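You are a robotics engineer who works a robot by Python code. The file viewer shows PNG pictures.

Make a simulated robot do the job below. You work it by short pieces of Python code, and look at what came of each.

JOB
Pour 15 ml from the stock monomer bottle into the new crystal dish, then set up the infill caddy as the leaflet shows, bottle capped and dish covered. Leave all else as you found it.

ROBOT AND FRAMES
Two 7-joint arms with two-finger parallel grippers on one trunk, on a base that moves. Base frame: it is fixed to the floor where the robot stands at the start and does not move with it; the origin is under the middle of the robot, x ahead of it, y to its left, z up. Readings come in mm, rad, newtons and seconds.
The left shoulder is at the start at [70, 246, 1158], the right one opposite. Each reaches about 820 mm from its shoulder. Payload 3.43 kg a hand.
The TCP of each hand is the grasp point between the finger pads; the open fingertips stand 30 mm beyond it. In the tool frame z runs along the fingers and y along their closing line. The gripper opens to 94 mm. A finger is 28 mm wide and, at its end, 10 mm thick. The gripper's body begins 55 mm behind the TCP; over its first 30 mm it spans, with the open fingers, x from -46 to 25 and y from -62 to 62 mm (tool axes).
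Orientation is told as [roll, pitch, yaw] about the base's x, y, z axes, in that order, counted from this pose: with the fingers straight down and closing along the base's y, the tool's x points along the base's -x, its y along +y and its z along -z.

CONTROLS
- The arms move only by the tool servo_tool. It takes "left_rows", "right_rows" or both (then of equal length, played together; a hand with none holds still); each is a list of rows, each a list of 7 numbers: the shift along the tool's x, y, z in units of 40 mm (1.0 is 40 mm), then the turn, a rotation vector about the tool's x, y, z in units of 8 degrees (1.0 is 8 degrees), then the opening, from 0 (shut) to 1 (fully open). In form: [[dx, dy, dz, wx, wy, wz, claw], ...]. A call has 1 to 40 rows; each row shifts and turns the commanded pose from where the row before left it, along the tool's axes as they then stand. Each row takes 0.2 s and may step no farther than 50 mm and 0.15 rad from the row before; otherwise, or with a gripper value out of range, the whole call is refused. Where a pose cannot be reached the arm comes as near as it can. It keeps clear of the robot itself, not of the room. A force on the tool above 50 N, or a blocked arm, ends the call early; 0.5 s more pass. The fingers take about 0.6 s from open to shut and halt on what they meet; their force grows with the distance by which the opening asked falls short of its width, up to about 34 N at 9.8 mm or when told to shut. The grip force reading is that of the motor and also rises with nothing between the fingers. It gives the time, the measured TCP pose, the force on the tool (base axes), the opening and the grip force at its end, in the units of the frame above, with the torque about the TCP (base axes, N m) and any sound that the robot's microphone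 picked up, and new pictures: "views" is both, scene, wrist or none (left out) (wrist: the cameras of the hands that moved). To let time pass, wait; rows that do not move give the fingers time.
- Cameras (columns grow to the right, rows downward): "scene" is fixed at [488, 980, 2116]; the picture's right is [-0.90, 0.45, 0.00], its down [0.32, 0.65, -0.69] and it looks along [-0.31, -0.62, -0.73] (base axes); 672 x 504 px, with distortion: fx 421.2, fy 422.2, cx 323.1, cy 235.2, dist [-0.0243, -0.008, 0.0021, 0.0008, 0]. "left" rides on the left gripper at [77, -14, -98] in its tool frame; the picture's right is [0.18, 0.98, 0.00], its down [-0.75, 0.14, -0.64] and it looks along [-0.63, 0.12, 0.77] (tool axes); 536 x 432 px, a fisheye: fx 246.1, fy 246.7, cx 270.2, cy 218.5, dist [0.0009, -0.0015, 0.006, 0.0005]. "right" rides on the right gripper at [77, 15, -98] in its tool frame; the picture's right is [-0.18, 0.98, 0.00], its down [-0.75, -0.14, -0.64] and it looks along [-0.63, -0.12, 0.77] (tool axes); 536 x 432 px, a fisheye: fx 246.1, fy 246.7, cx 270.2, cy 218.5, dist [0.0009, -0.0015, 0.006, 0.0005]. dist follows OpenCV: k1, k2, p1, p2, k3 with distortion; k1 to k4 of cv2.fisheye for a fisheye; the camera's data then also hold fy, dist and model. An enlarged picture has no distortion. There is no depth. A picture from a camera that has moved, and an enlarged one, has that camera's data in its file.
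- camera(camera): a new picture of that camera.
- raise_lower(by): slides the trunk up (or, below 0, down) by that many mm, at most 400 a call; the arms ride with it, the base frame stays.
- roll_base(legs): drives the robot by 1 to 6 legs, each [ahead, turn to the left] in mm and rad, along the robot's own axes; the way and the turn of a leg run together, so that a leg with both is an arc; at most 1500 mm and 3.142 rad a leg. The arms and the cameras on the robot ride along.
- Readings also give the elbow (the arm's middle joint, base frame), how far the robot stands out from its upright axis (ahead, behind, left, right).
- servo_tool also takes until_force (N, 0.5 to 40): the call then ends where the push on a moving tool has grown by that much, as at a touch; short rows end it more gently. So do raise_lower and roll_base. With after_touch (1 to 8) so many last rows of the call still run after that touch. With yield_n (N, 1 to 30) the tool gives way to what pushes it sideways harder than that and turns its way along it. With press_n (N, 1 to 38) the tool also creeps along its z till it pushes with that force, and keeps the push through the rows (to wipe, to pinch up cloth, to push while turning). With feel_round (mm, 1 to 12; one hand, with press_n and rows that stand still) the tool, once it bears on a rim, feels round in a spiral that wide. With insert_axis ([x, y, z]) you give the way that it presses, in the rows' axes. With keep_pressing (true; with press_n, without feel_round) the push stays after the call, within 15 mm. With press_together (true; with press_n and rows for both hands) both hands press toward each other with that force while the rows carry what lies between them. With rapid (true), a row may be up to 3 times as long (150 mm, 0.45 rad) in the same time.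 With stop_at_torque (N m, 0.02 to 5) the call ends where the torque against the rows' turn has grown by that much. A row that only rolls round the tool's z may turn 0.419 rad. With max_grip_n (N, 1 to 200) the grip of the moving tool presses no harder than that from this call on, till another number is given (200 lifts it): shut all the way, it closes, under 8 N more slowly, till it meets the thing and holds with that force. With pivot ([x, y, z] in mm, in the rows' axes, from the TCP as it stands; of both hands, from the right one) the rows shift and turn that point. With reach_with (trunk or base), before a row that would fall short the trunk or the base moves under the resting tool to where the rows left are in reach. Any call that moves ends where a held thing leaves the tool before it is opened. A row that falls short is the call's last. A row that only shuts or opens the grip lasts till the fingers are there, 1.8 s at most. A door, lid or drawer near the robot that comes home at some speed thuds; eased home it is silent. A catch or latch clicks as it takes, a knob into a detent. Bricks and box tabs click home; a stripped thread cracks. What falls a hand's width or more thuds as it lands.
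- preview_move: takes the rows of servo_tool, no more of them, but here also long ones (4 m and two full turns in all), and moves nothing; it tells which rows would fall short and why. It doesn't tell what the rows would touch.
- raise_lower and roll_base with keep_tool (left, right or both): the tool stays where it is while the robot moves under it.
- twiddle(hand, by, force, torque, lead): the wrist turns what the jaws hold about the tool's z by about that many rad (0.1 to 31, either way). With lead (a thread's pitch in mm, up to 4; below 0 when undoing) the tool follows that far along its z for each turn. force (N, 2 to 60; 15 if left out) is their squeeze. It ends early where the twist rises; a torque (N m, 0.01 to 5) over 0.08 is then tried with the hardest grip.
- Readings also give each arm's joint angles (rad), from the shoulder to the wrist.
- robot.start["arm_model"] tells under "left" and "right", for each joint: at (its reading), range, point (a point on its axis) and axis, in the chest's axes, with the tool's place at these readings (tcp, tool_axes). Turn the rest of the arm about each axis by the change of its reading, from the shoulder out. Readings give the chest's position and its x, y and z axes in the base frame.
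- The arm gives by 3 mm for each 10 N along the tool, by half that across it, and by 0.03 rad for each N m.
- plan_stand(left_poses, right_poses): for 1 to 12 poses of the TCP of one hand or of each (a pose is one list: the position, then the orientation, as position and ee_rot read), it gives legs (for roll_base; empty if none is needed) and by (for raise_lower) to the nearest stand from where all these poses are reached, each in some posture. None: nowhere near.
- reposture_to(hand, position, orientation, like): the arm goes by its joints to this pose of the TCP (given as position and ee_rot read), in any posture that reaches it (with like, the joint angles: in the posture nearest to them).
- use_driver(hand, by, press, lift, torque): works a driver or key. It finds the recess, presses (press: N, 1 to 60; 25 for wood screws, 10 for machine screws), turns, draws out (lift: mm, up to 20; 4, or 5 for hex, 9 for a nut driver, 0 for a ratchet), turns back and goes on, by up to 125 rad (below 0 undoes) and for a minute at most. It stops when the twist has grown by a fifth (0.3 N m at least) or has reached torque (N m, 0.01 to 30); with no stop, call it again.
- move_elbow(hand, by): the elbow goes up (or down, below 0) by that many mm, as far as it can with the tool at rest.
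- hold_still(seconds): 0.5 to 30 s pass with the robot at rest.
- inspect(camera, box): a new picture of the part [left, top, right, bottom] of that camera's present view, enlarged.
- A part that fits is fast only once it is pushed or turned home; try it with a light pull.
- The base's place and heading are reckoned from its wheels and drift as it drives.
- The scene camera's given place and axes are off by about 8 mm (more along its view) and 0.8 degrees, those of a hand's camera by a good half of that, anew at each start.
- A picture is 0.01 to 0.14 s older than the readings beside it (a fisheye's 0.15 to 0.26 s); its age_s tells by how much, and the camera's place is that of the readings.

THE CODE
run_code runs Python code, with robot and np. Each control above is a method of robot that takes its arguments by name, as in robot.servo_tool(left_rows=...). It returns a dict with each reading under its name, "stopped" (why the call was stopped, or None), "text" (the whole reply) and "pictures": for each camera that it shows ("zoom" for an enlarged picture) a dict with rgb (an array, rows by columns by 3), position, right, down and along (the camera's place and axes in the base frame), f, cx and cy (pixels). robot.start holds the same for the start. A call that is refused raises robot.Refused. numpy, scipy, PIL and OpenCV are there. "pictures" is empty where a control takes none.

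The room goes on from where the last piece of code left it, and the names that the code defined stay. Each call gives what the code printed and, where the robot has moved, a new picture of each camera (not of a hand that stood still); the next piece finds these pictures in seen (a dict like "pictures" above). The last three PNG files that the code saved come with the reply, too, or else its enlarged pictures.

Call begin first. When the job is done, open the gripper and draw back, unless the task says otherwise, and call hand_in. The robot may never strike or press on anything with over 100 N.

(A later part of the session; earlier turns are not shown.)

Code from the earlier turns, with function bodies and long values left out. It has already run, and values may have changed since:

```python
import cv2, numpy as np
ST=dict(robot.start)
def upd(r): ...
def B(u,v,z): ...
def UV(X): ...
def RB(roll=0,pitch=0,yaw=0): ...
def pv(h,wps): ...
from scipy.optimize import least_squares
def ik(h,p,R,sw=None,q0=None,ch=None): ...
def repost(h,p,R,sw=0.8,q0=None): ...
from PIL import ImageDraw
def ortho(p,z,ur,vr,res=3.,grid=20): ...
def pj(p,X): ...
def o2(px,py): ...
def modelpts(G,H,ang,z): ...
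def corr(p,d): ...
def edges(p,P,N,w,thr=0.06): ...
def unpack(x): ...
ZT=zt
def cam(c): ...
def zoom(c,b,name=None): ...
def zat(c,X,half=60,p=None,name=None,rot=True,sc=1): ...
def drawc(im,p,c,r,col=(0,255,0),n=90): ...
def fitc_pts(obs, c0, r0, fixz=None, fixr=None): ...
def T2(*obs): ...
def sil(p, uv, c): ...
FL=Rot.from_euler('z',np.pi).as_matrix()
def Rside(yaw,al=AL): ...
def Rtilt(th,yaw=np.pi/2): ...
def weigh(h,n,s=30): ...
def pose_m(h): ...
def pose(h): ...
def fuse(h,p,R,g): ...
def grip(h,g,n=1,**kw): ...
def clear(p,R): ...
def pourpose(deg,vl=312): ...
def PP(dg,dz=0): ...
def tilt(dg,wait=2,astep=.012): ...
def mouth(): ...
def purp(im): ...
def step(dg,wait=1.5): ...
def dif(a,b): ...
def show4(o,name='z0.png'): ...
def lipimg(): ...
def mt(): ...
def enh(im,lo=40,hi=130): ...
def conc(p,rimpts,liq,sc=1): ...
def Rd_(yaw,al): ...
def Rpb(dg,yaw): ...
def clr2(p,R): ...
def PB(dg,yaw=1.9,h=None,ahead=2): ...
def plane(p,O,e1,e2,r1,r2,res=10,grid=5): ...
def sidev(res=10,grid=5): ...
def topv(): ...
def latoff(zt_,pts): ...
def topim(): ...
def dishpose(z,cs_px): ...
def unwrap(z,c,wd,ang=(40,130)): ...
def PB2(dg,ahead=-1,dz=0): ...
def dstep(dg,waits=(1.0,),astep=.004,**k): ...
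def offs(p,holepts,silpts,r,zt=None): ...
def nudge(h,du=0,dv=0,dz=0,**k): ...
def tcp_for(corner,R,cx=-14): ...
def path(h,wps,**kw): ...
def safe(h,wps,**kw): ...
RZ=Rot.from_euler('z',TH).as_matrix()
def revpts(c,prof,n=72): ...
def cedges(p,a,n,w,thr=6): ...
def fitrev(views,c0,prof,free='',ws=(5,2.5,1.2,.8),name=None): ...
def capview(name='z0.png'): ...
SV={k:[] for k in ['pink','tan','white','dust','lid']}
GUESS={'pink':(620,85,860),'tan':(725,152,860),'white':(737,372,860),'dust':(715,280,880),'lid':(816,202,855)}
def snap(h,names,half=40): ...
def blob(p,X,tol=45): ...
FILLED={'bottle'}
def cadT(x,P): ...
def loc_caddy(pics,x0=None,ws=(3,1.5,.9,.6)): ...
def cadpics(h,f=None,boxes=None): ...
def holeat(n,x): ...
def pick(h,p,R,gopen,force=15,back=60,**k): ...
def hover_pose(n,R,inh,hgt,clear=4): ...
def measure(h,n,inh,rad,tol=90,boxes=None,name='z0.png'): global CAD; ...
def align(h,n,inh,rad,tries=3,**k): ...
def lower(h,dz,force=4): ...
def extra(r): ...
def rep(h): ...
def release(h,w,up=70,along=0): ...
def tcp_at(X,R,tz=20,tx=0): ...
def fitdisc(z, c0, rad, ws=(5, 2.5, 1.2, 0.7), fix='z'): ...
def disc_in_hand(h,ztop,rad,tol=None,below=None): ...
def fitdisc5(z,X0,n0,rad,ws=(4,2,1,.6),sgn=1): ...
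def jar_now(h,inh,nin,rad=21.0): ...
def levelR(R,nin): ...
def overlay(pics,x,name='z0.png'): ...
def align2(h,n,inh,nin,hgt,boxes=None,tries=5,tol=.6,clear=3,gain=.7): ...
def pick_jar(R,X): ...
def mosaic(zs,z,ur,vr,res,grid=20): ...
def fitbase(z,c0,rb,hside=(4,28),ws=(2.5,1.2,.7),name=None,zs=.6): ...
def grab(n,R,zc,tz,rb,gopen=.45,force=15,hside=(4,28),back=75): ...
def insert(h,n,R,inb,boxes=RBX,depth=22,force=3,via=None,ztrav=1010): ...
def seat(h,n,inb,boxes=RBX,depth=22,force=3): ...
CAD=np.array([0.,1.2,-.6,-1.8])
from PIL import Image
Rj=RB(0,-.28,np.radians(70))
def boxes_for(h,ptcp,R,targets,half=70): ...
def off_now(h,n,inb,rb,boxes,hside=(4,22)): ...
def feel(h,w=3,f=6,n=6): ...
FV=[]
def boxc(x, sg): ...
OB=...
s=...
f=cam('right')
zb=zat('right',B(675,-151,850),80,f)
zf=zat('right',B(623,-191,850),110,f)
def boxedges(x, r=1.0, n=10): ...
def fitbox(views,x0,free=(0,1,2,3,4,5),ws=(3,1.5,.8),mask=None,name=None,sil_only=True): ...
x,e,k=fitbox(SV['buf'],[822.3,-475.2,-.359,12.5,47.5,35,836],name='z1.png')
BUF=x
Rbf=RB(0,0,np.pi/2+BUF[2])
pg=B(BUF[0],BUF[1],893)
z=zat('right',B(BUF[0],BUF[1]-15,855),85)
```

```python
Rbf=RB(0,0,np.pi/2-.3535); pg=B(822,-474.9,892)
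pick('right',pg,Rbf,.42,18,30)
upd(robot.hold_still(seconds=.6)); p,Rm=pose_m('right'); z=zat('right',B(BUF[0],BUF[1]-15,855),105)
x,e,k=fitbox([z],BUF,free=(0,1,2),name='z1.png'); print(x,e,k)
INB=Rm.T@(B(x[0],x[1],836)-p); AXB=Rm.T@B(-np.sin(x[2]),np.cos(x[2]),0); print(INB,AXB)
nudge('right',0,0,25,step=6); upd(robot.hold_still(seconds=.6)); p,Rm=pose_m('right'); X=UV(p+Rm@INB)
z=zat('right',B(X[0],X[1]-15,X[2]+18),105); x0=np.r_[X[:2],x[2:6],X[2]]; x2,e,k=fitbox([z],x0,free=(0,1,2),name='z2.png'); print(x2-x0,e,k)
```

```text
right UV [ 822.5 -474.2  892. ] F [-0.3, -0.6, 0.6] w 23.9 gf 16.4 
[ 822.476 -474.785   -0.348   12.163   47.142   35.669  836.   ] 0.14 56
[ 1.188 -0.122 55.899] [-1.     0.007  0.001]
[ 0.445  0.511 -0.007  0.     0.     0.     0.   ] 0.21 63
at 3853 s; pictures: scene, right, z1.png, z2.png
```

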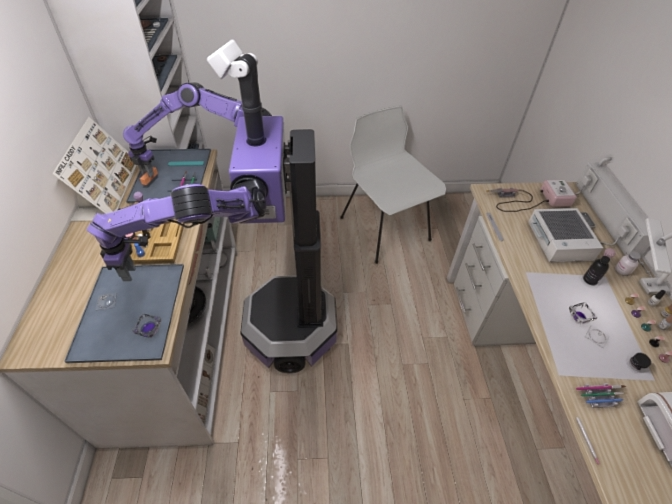

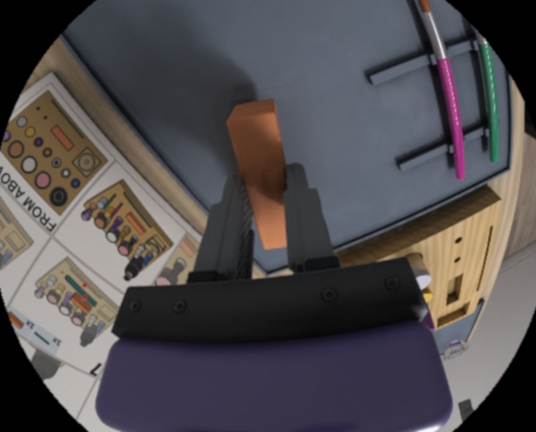

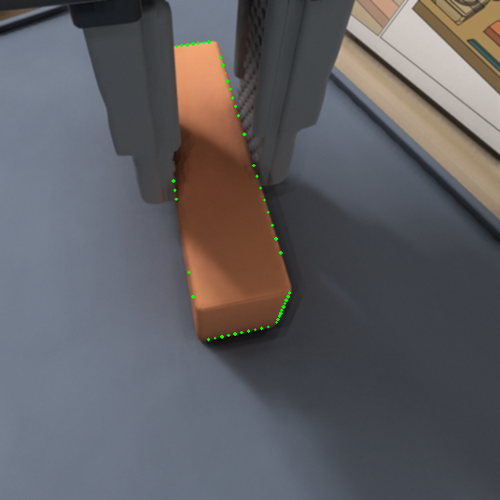

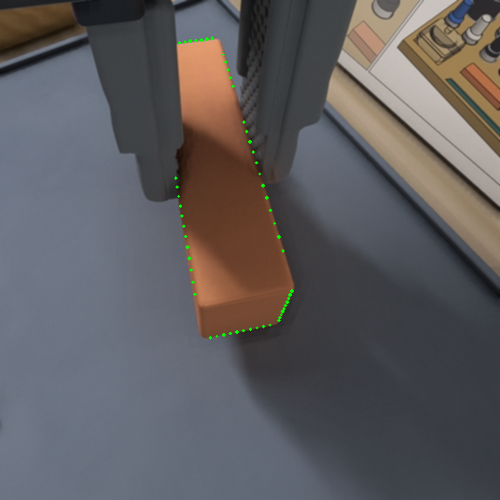

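```python
INB=np.array([.9,-.3,55.9]); Rb2=RB(0,0,np.pi/2+.009); p,Rn=pose('right'); hc=holeat('buf',CAD); ph=B(hc[0],hc[1],hc[2]+4)-Rb2@INB
safe('right',[(np.r_[p[:2],1000],Rn),(B(690,-400,1000),Rb2),(np.r_[ph[:2],1000],Rb2),(ph+[0,0,15],Rb2)],step=25,quiet=True); r=path('right',[(ph,Rb2)],step=4,until_force=3)
BBX=[[150,0,330,120],[280,20,440,180]]
def boff():
    upd(robot.hold_still(seconds=.6)); p,Rm=pose_m('right'); X=UV(p+Rm@INB); pics=cadpics('right',boxes=[[180,0,330,150],[280,20,440,180]]); xc,e,k=loc_caddy(pics); hc=holeat('buf',xc); overlay(pics,xc)
    z=zat('right',B(X[0],X[1]-15,X[2]+18),105); a=UV(Rm@[-1,0,0]); x0=np.r_[X[:2],np.arctan2(-a[0],a[1]),BUF[3:6],X[2]]; x2,e2,k2=fitbox([z],x0,free=(0,1,2),ws=(1.5,.8),name='z2.png')
    print('caddy',xc.round(1),e,k,'model off',(X-hc).round(2),'seen off',(x2[:2]-hc[:2]).round(2),'ang',round(x2[2]-(.012+xc[3]/1000),4),round(x0[2]-(.012+xc[3]/1000),4),e2); return X-hc
o=boff()
```

```text
right UV [ 675.  -149.5  918. ] F [0.2, 0.2, -0.5] w 23.9 gf 16.8 
caddy [-1.2  0.7 -1.  -1.3] 0.08 70 model off [ 1.48 -0.45  4.59] seen off [ 1.61 -0.27] ang -0.003 -0.0015 0.04
at 3860 s; pictures: scene, right, z0.png, z2.png
```

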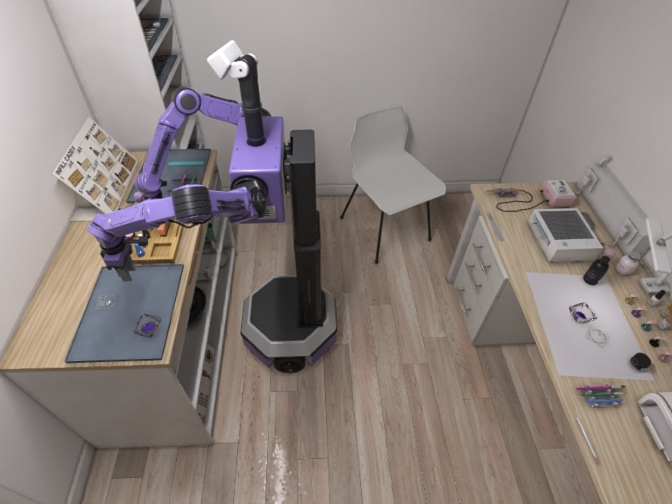

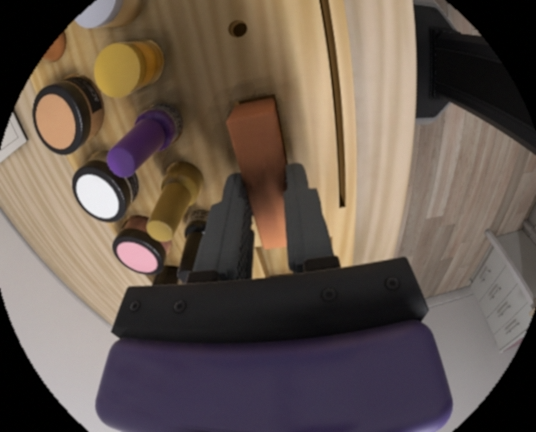

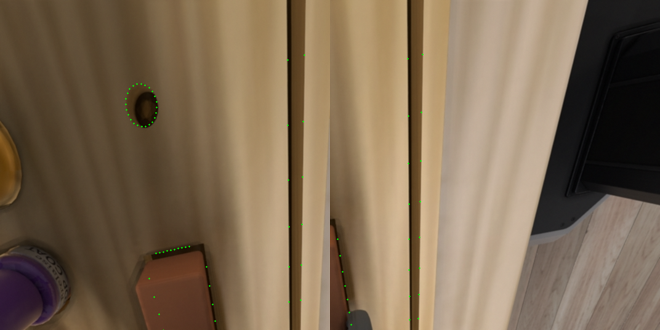

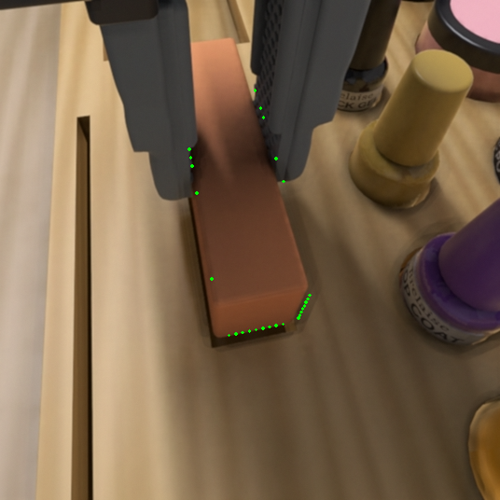

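```python
FILLED.add('buf')
nudge('right',-1.3,0,-2); o=boff()
p,Rm=pose_m('right'); X=UV(p+Rm@INB); z=zat('right',B(X[0],X[1]-45,ZT),40)
im=ortho(z,ZT,(655,695),(-215,-175),res=18,grid=5); im.save('z1.png'); print(X, X[1]-47.14, X[0]-12.2)
```

```text
caddy [-0.4  0.1  0.2 -1.5] 0.1 51 model off [-1.03  1.83  0.72] seen off [-1.17  0.44] ang -0.0057 -0.0013 0.05
[ 673.845 -149.427  859.603] -196.56745478471328 661.6447207051381
at 3862 s; pictures: scene, z0.png, z2.png, z1.png
```

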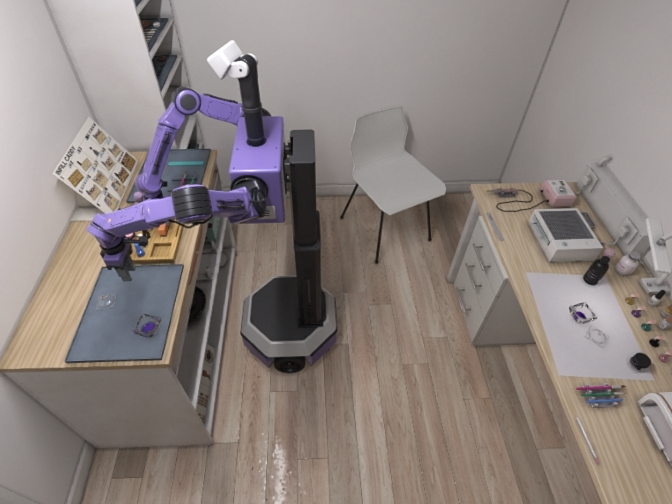

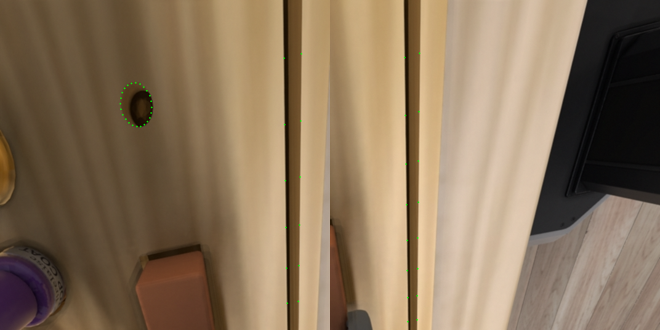

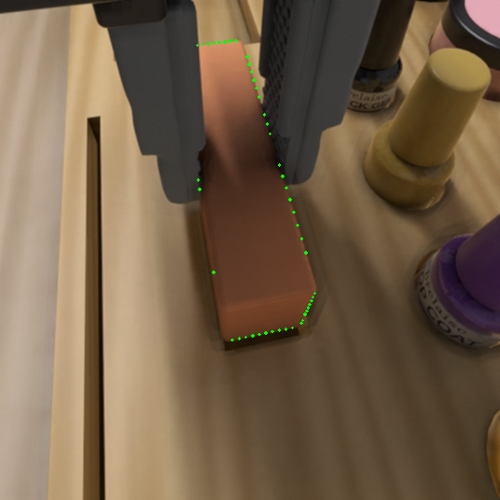

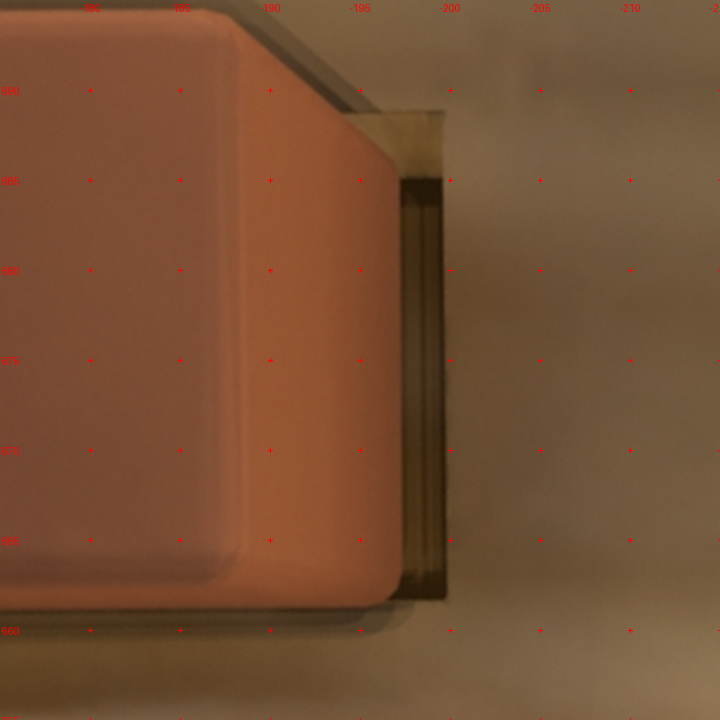

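```python
nudge('right',1.2,-1.2,1); o=boff()
p,Rm=pose_m('right'); X=UV(p+Rm@INB); z=zat('right',B(X[0],X[1]-45,ZT),40)
ortho(z,ZT,(655,695),(-215,-175),res=14,grid=5).save('z1.png')
d=lower('right',26,3)
```

```text
caddy [-0.7 -0.2 -0.9 -3.4] 0.08 48 model off [-0.4  -0.25  3.4 ] seen off [-0.35 -1.09] ang -0.0073 0.0006 0.03
went down 5.6 z 911.4 stopped True F [-0.21, -0.45, 0.67] M [-0.02, 0.02, 0.03]
at 3865 s; pictures: scene, right, z0.png, z2.png, z1.png
```

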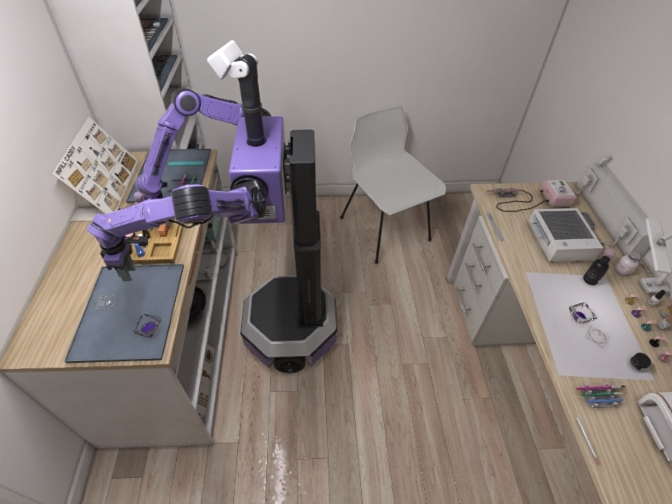

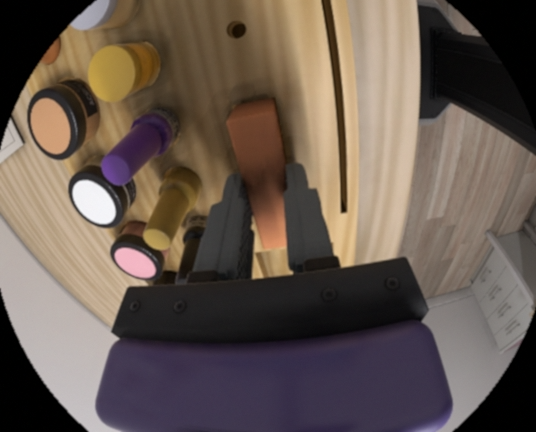

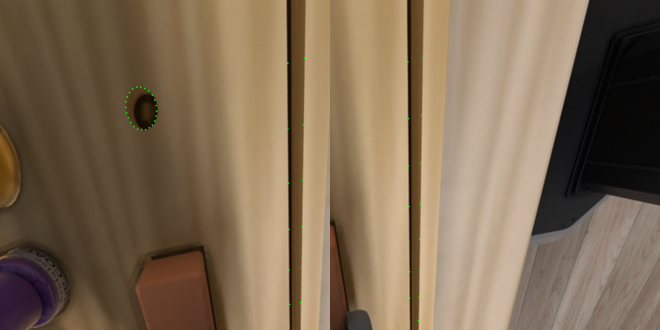

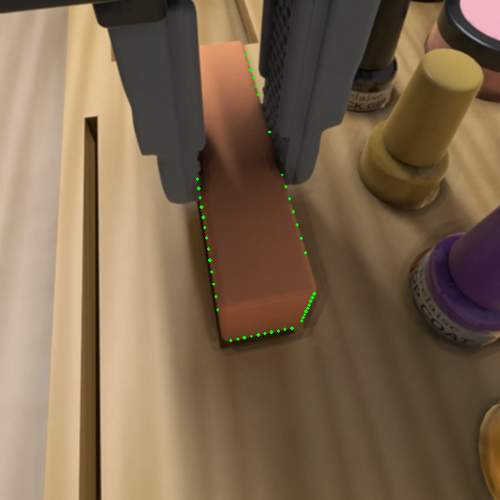

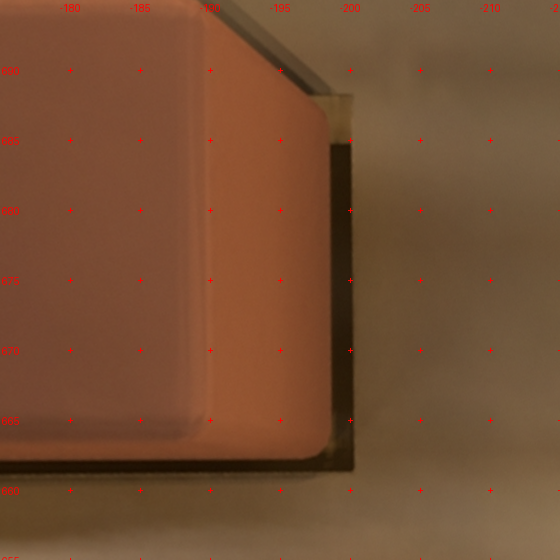

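```python
o=boff()
p,Rm=pose_m('right'); X=UV(p+Rm@INB); z=zat('right',B(X[0],X[1]-45,ZT),40)
ortho(z,ZT,(655,695),(-215,-175),res=14,grid=5).save('z1.png'); print(X)
z=zat('scene',B(675,-151,860),45,name='z0.png')
```

```text
caddy [-0.8  0.3 -0.4 -0.8] 0.05 50 model off [ 1.39 -0.18 -2.69] seen off [ 1.09 -0.96] ang -0.0322 -0.002 0.06
[ 675.848 -151.222  855.502]
at 3866 s; pictures: scene, z2.png, z1.png, z0.png
```

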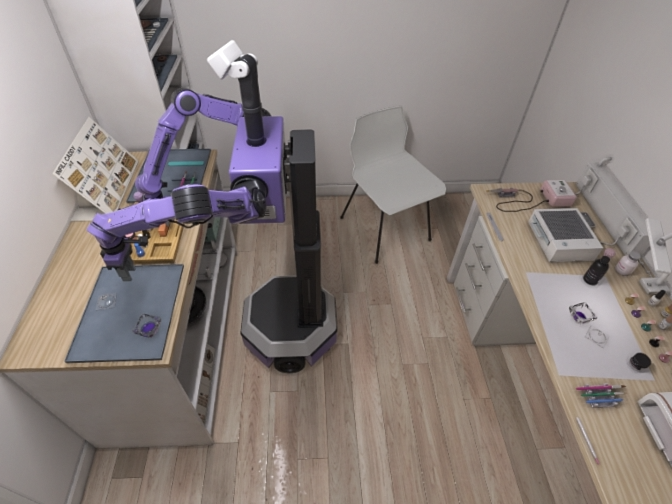

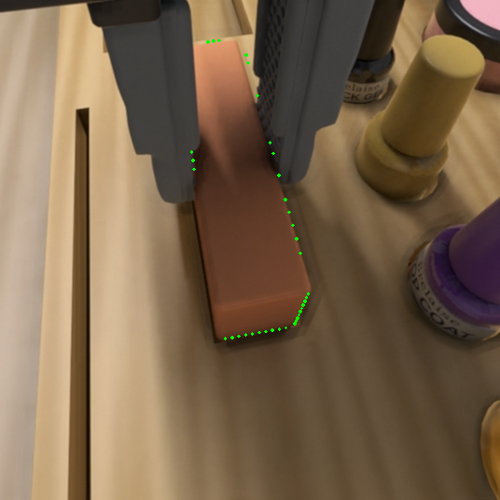

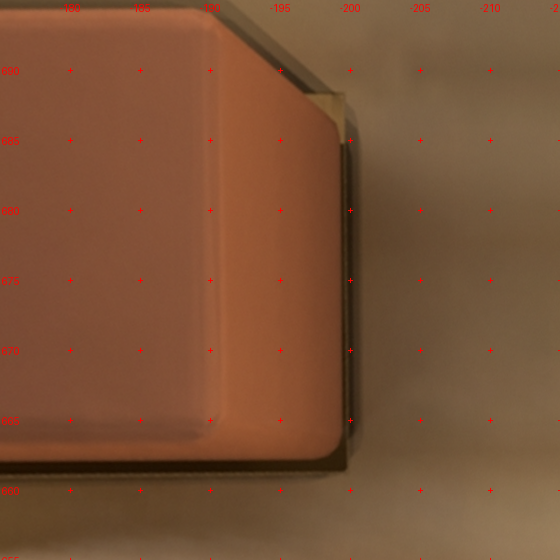

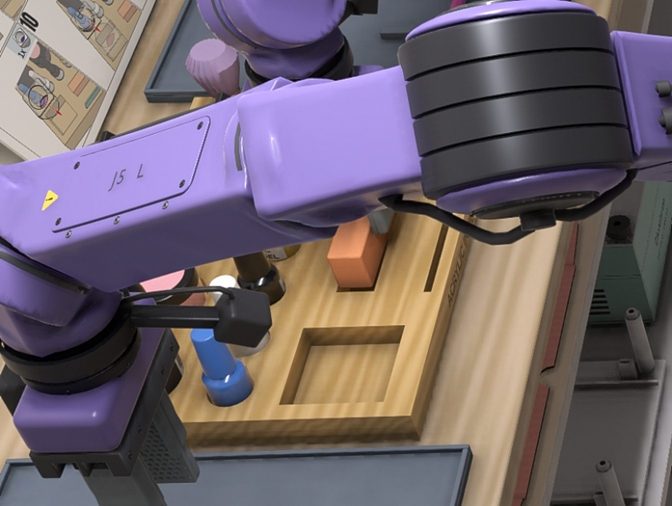

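```python
nudge('right',-1.1,.3,1.5)
d=feel('right',2,4); print(UV(pose_m('right')[0]))
p,Rm=pose_m('right'); X=UV(p+Rm@INB); z=zat('right',B(X[0],X[1]-25,ZT),70,name='z1.png'); print(X)
z=zat('scene',B(675,-151,860),45,name='z0.png')
```

```text
time: 3873.2
left_position: [696.8, -59.8, 1059.3]
left_ee_rot: [0.001, 0.0, -0.418]
left_wrist_force: [0.1, -0.6, -0.9]
left_mean force: [0.0, 0.0, -0.02]
left_moment: [-0.01, -0.04, -0.04]
left_grip_width: 32.4
left_gripper_force: 0.1
left_joint angles: [2.789, 0.749, 0.08, 1.859, -0.508, -1.265, 0.63]
left_elbow: [449.2, 118.2, 1390.1]
right_position: [554.1, -411.8, 892.5]
right_ee_rot: [-0.006, -0.001, 1.163]
right_wrist_force: [-0.2, -0.2, -0.5]
right_mean force: [0.17, 0.09, 1.95]
right_m
moved [ -0.363   0.032 -20.4  ]
[ 673.858 -150.07   892.5  ]
[ 674.504 -150.906  836.602]
at 3873 s; pictures: scene, right, z1.png, z0.png
```

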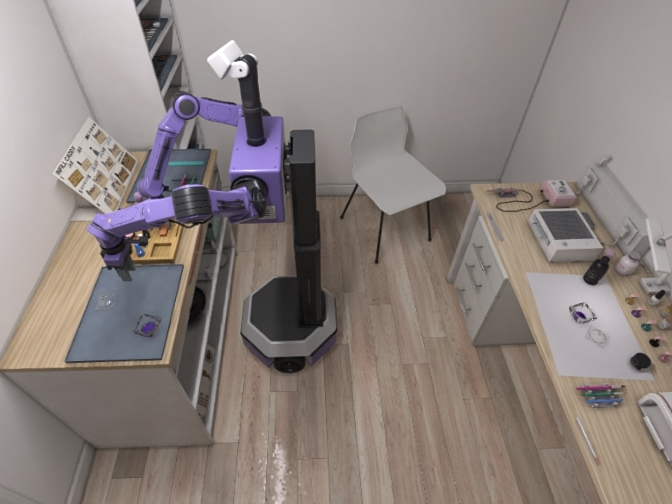

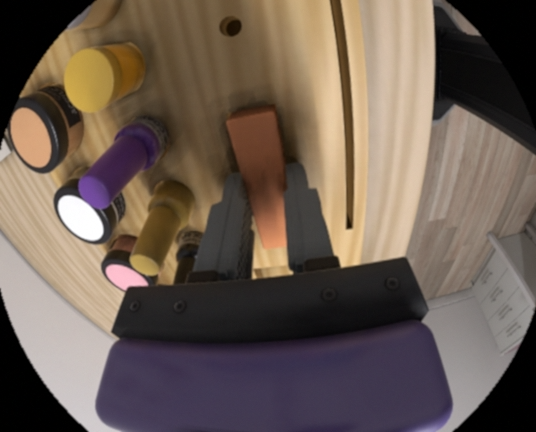

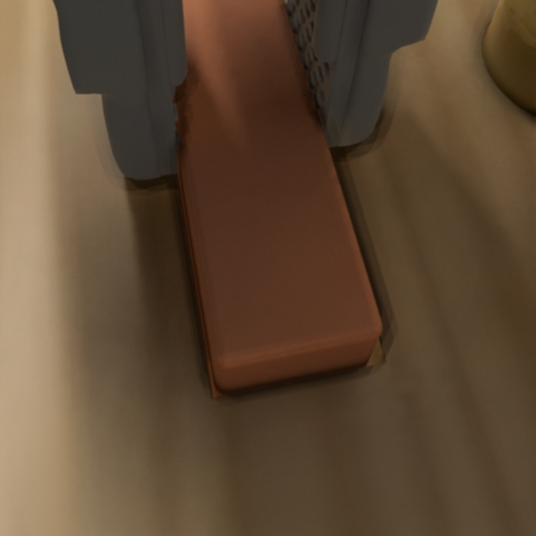

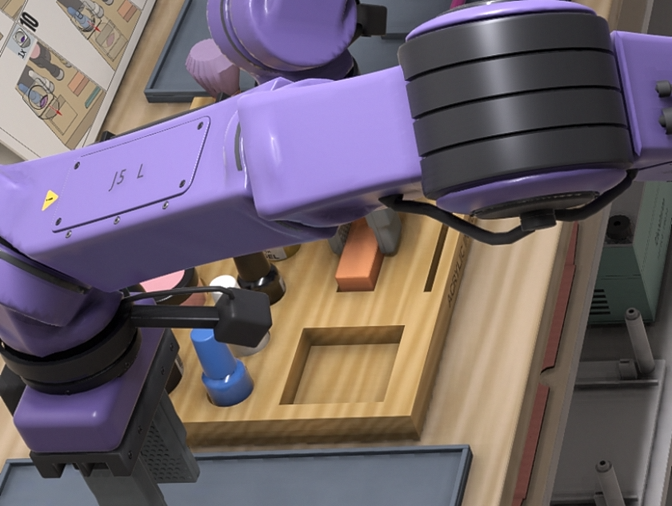

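```python
release('right',36,110)
safe('right',[(B(680,-400,1030),Rj),(B(690,-560,980),RB(0,-.1,np.radians(20)))],g=.6,quiet=True)
FV=[]
for P,R in [((700,-600,960),RB(0,0,np.radians(10))),((690,-560,960),RB(0,0,np.radians(80)))]:
    safe('right',[(B(*P),R)],quiet=True); upd(robot.hold_still(seconds=.7)); f=cam('right')
    FV.append((zat('right',B(755,-619,838),50,f),zat('right',B(686,-619,838),50,f),zat('right',B(615,-619,838),50,f),f))
ims=[np.array(ortho(v[3],838,(570,800),(-760,-560),res=3.5,grid=20)) for v in FV]; Image.fromarray(np.hstack(ims)).save('z1.png')
Image.fromarray(np.vstack([np.hstack([cv2.resize(z['rgb'],(500,500)) for z in v[:3]]) for v in FV])).save('z2.png')
```

```text
right UV [ 673.9 -150.   892.5] F [0.2, -0.1, -0.7] w 36.1 gf 0.1
at 3886 s; pictures: scene, right, z1.png, z2.png
```

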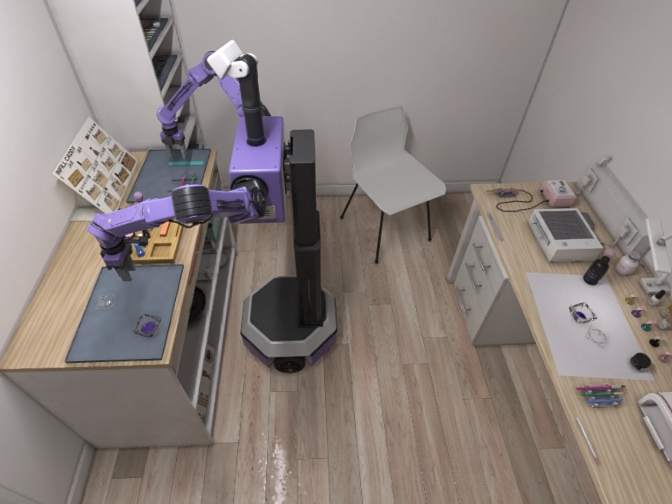

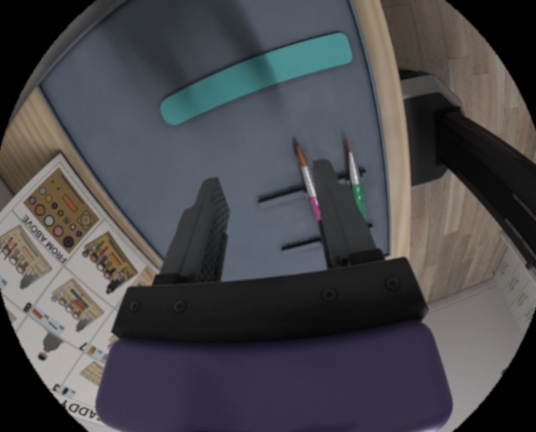

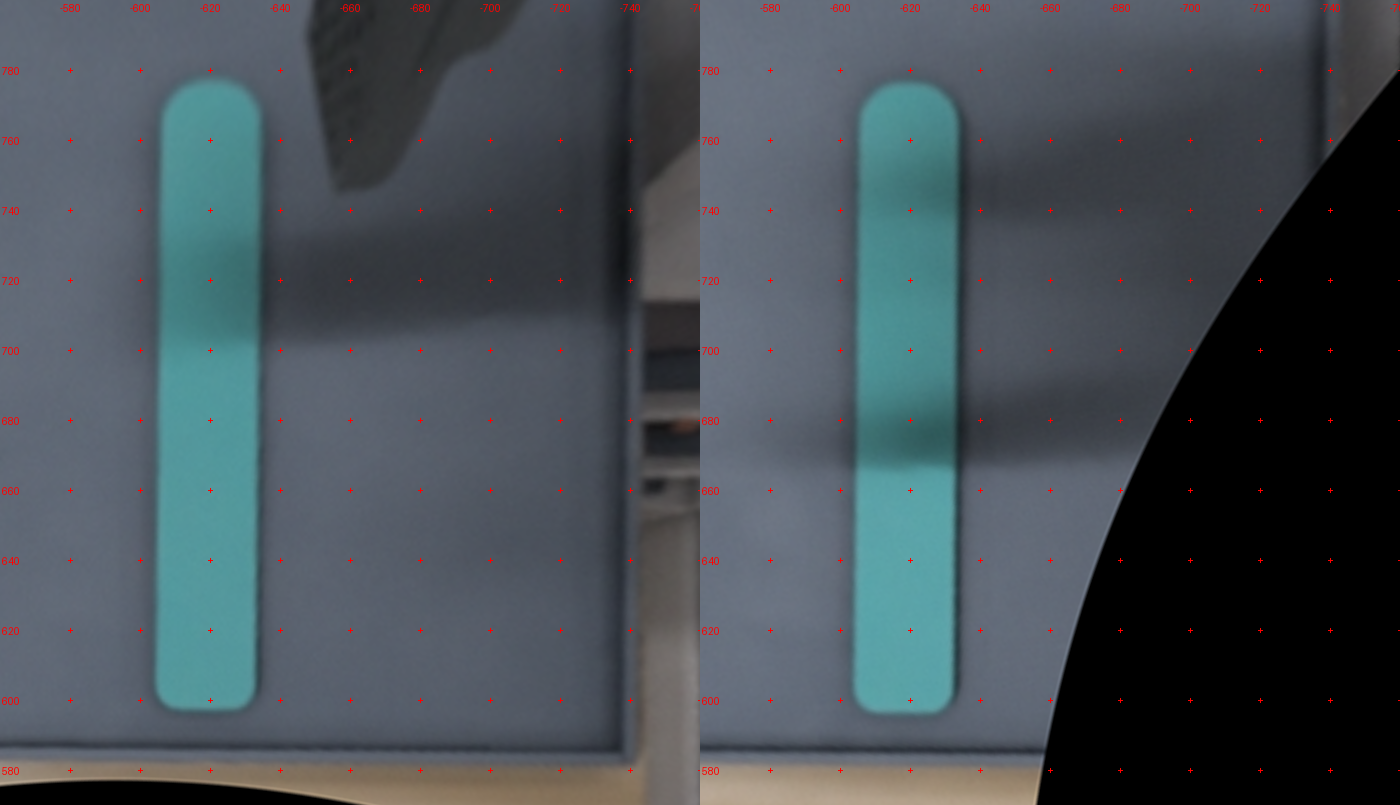

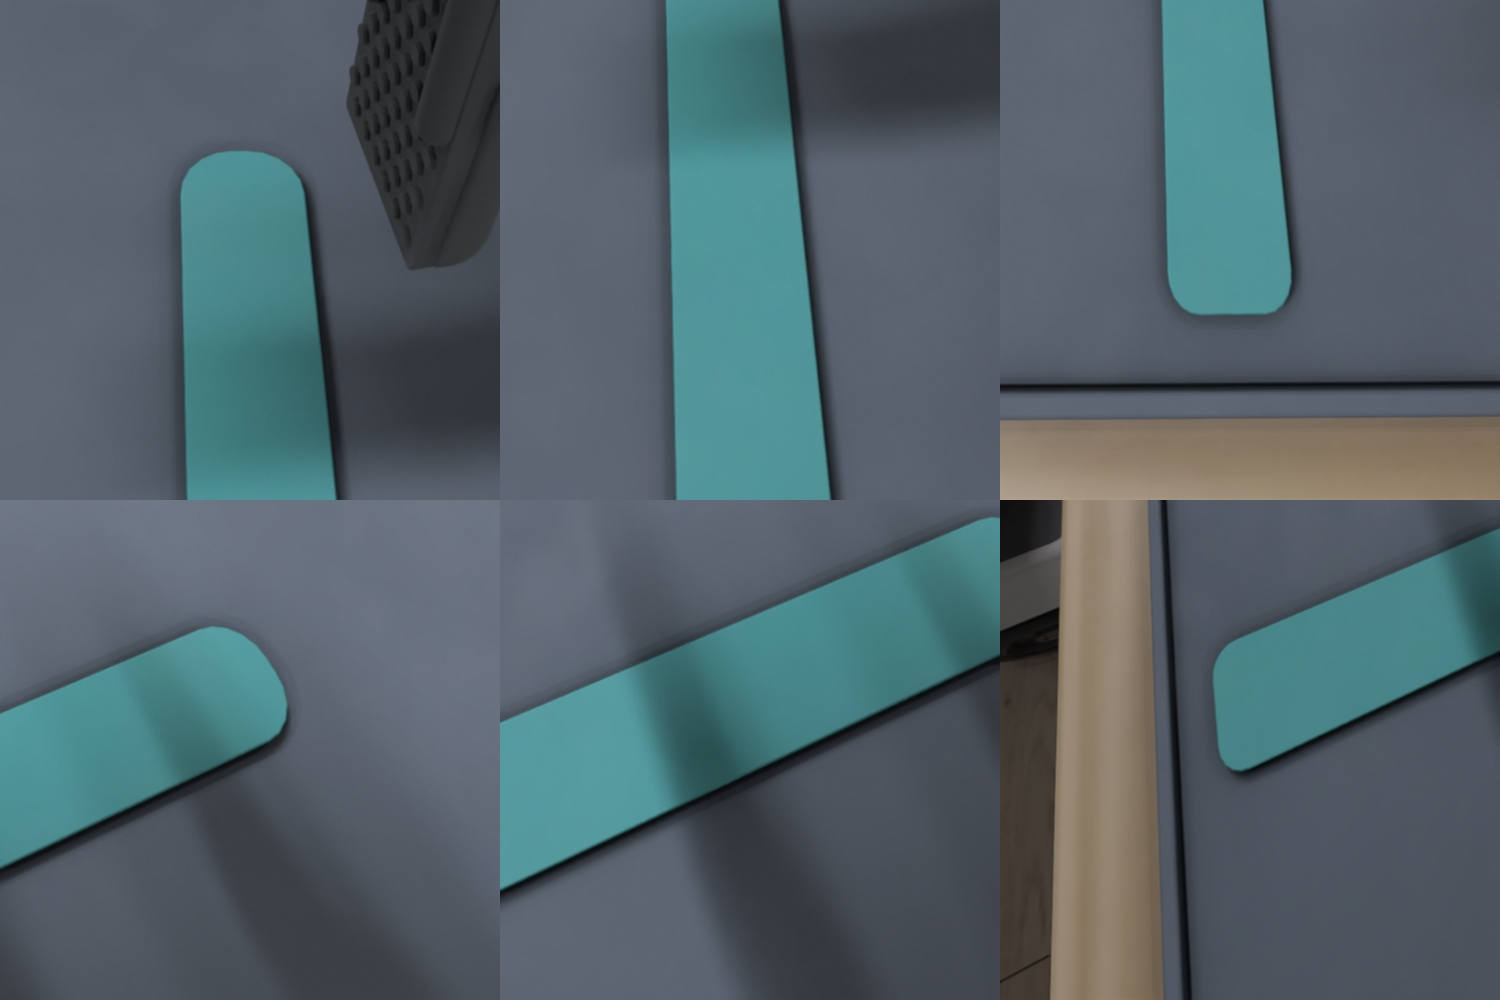

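```python
Rl=RB(0,-.6,0)@FL if False else RB(0,-1.25,0.05)
print(pv('right',[(B(700,-520,1040),RB(0,-.3,.3)),(B(790,-540,1090),Rl)]))
safe('right',[(B(700,-520,1040),RB(0,-.3,.3)),(B(790,-540,1090),Rl)],g=1,quiet=True); upd(robot.hold_still(seconds=.7)); f=cam('right')
Image.fromarray(f['rgb'][::-1,::-1]).resize((1072,864)).save('z1.png')
```

```text
every row is in reach
at 3891 s; pictures: scene, right, z1.png
```

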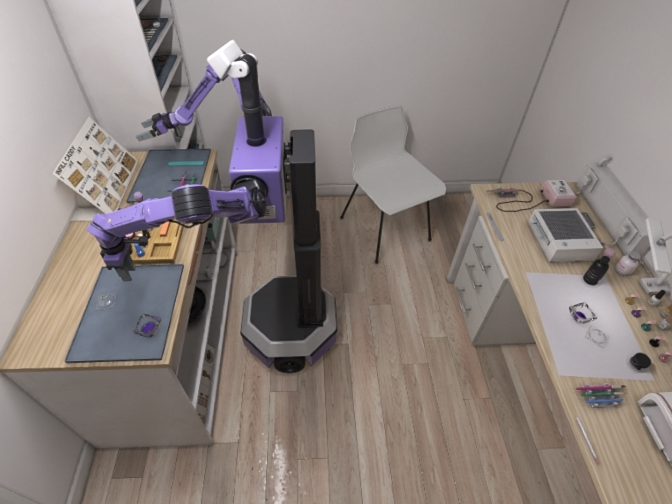

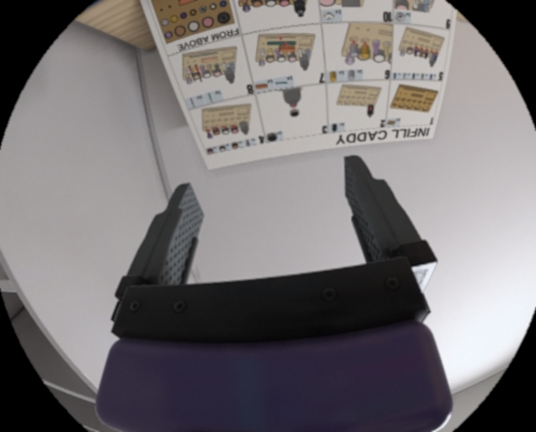

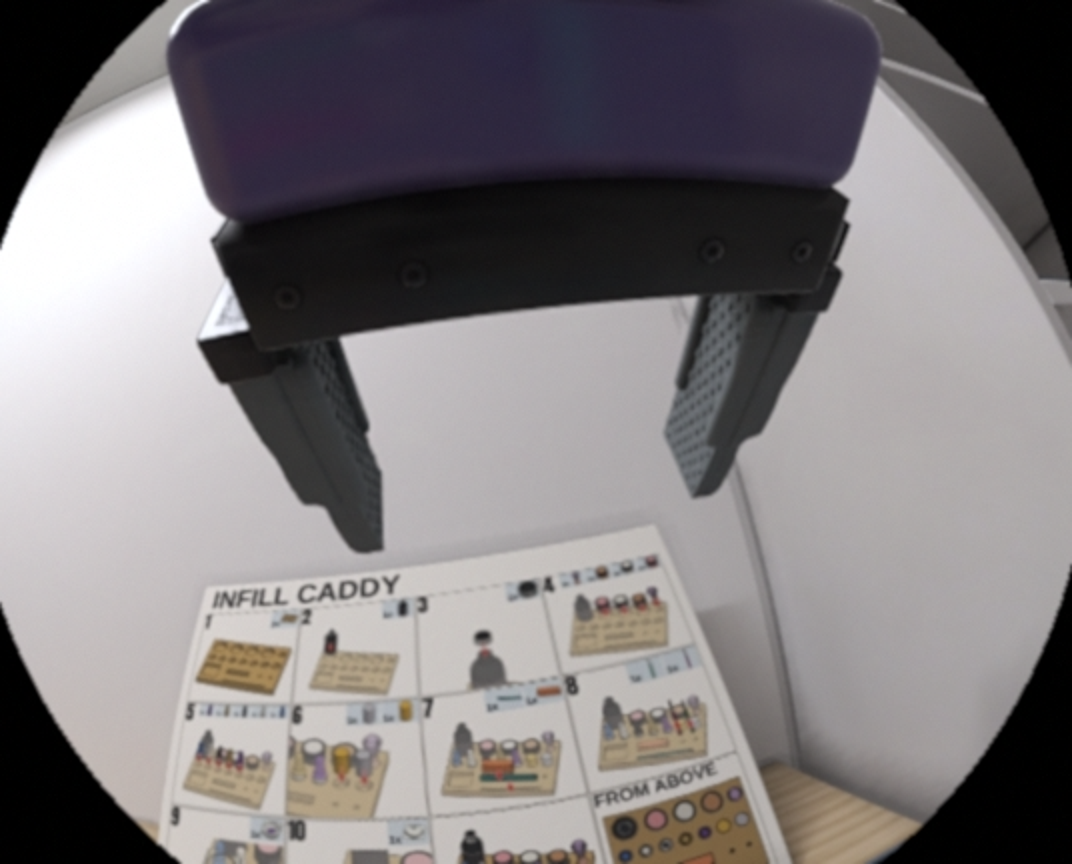

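```python
safe('right',[(B(830,-500,1040),RB(0,-.95,0.05))],g=1,quiet=True); upd(robot.hold_still(seconds=.7)); f=cam('right')
Image.fromarray(f['rgb'][::-1,::-1]).resize((1072,864)).save('z1.png')
```

```text
at 3893 s; pictures: scene, right, z1.png
```

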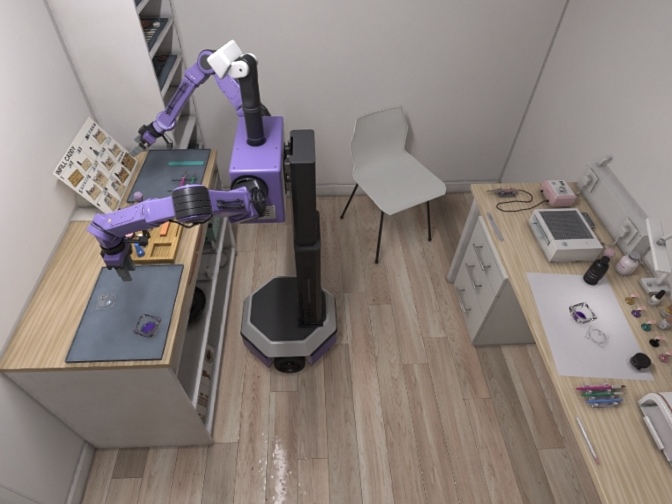

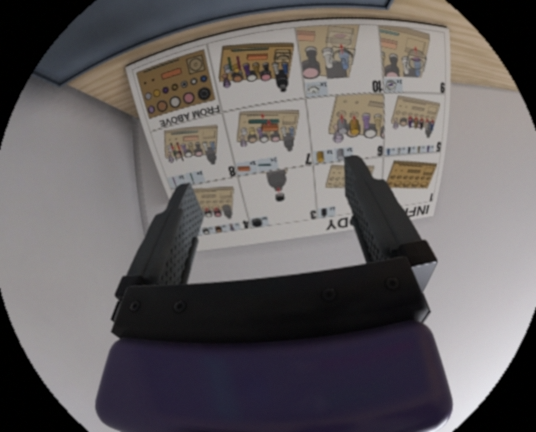

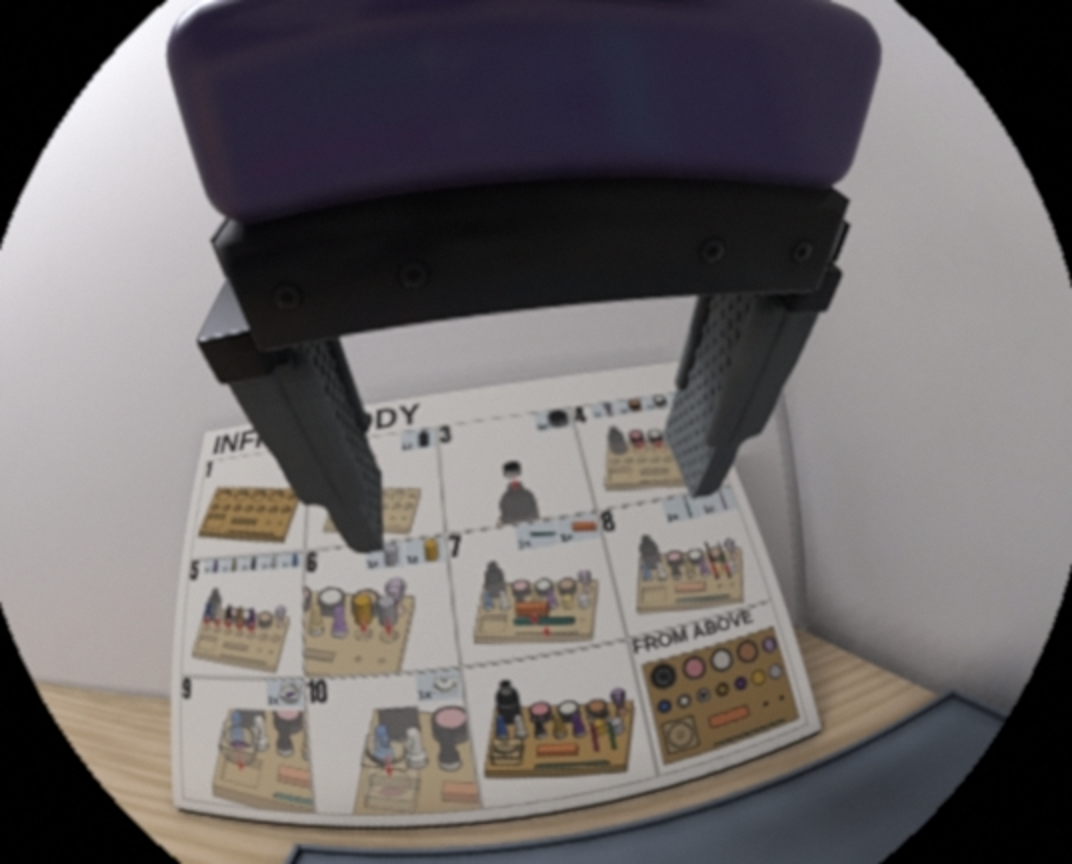

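```python
def rz(b):
    z=zoom('right',[536-b[2]/2,432-b[3]/2,536-b[0]/2,432-b[1]/2]); return cv2.resize(z['rgb'][::-1,::-1],(800,800),interpolation=cv2.INTER_CUBIC)
Image.fromarray(np.hstack([rz([450,505,610,665]),rz([600,480,760,640])])).save('z1.png')
Image.fromarray(np.hstack([rz([475,645,645,815]),rz([635,610,815,790])])).save('z2.png')
```

```text
at 3893 s; pictures: z1.png, z2.png
```

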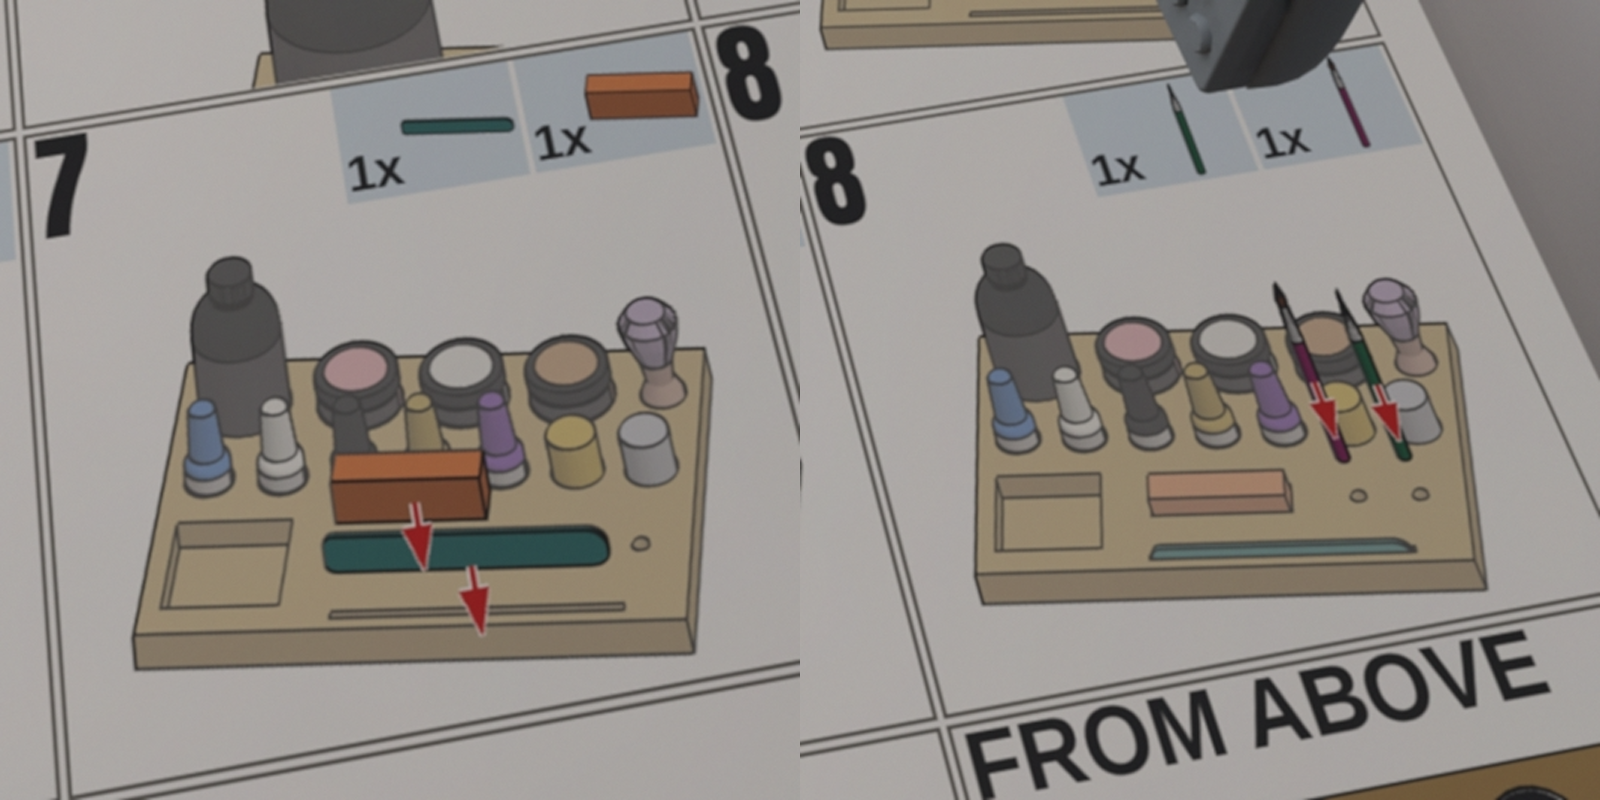

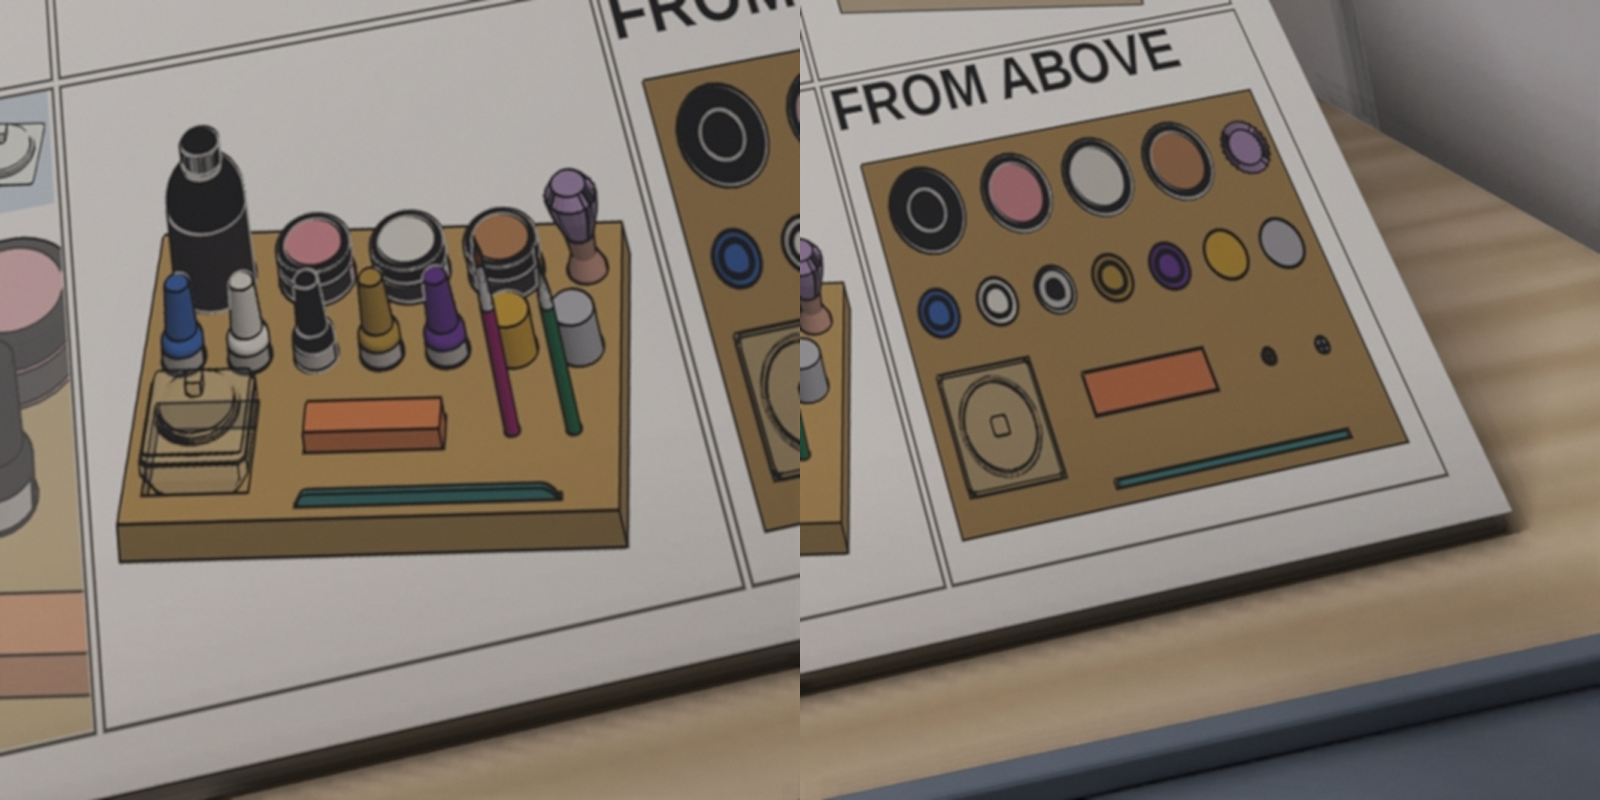

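```python
Rf=RB(0,0,-.011)
safe('right',[(B(740,-540,1030),RB(0,-.4,0)),(B(731.3,-619.7,900),Rf)],g=.45,quiet=True)
upd(robot.hold_still(seconds=.7)); z=zat('right',B(690,-619,838),100)
ortho(z,839.5,(585,790),(-660,-580),res=5,grid=10).save('z1.png'); print(UV(pose_m('right')[0]))
HC=B(690,-400,960); RHr=RB(np.pi/4,0,0); RHl=RB(-np.pi/4,0,0)
pHr=HC-RHr@[45,0,30]*np.array([1,1,1]); pHr=HC+B(45,0,0)-RHr@[0,0,30]; pHl=HC-RHl@[0,0,37]
print(ik('right',pHr,RHr,.6),ik('left',pHl,RHl,.6),ST['left_joint angles'])
print(ik('left',B(623,-191.6,885),RB(0,0,-np.pi/2),.6))
print(pv('left',[(B(660,0,1100),RB()),(pHl-RHl@[0,0,80],RHl),(pHl,RHl)]))
```

```text
[ 729.226 -619.6    898.3  ]
(array([ 2.226,  0.699,  0.22 ,  1.49 ,  0.484, -1.166, -0.14 ]), 0.0003561481355492984) (array([ 1.971, -0.274,  0.761,  1.207,  0.367, -0.528,  0.385]), 0.0013800471381501542) [2.789, 0.749, 0.08, 1.859, -0.51, -1.264, 0.63]
(array([ 2.029, -0.163,  0.73 ,  1.607, -0.695, -0.874, -0.081]), 0.0006711655600856067)
every row is in reach
at 3896 s; pictures: scene, right, z1.png
```

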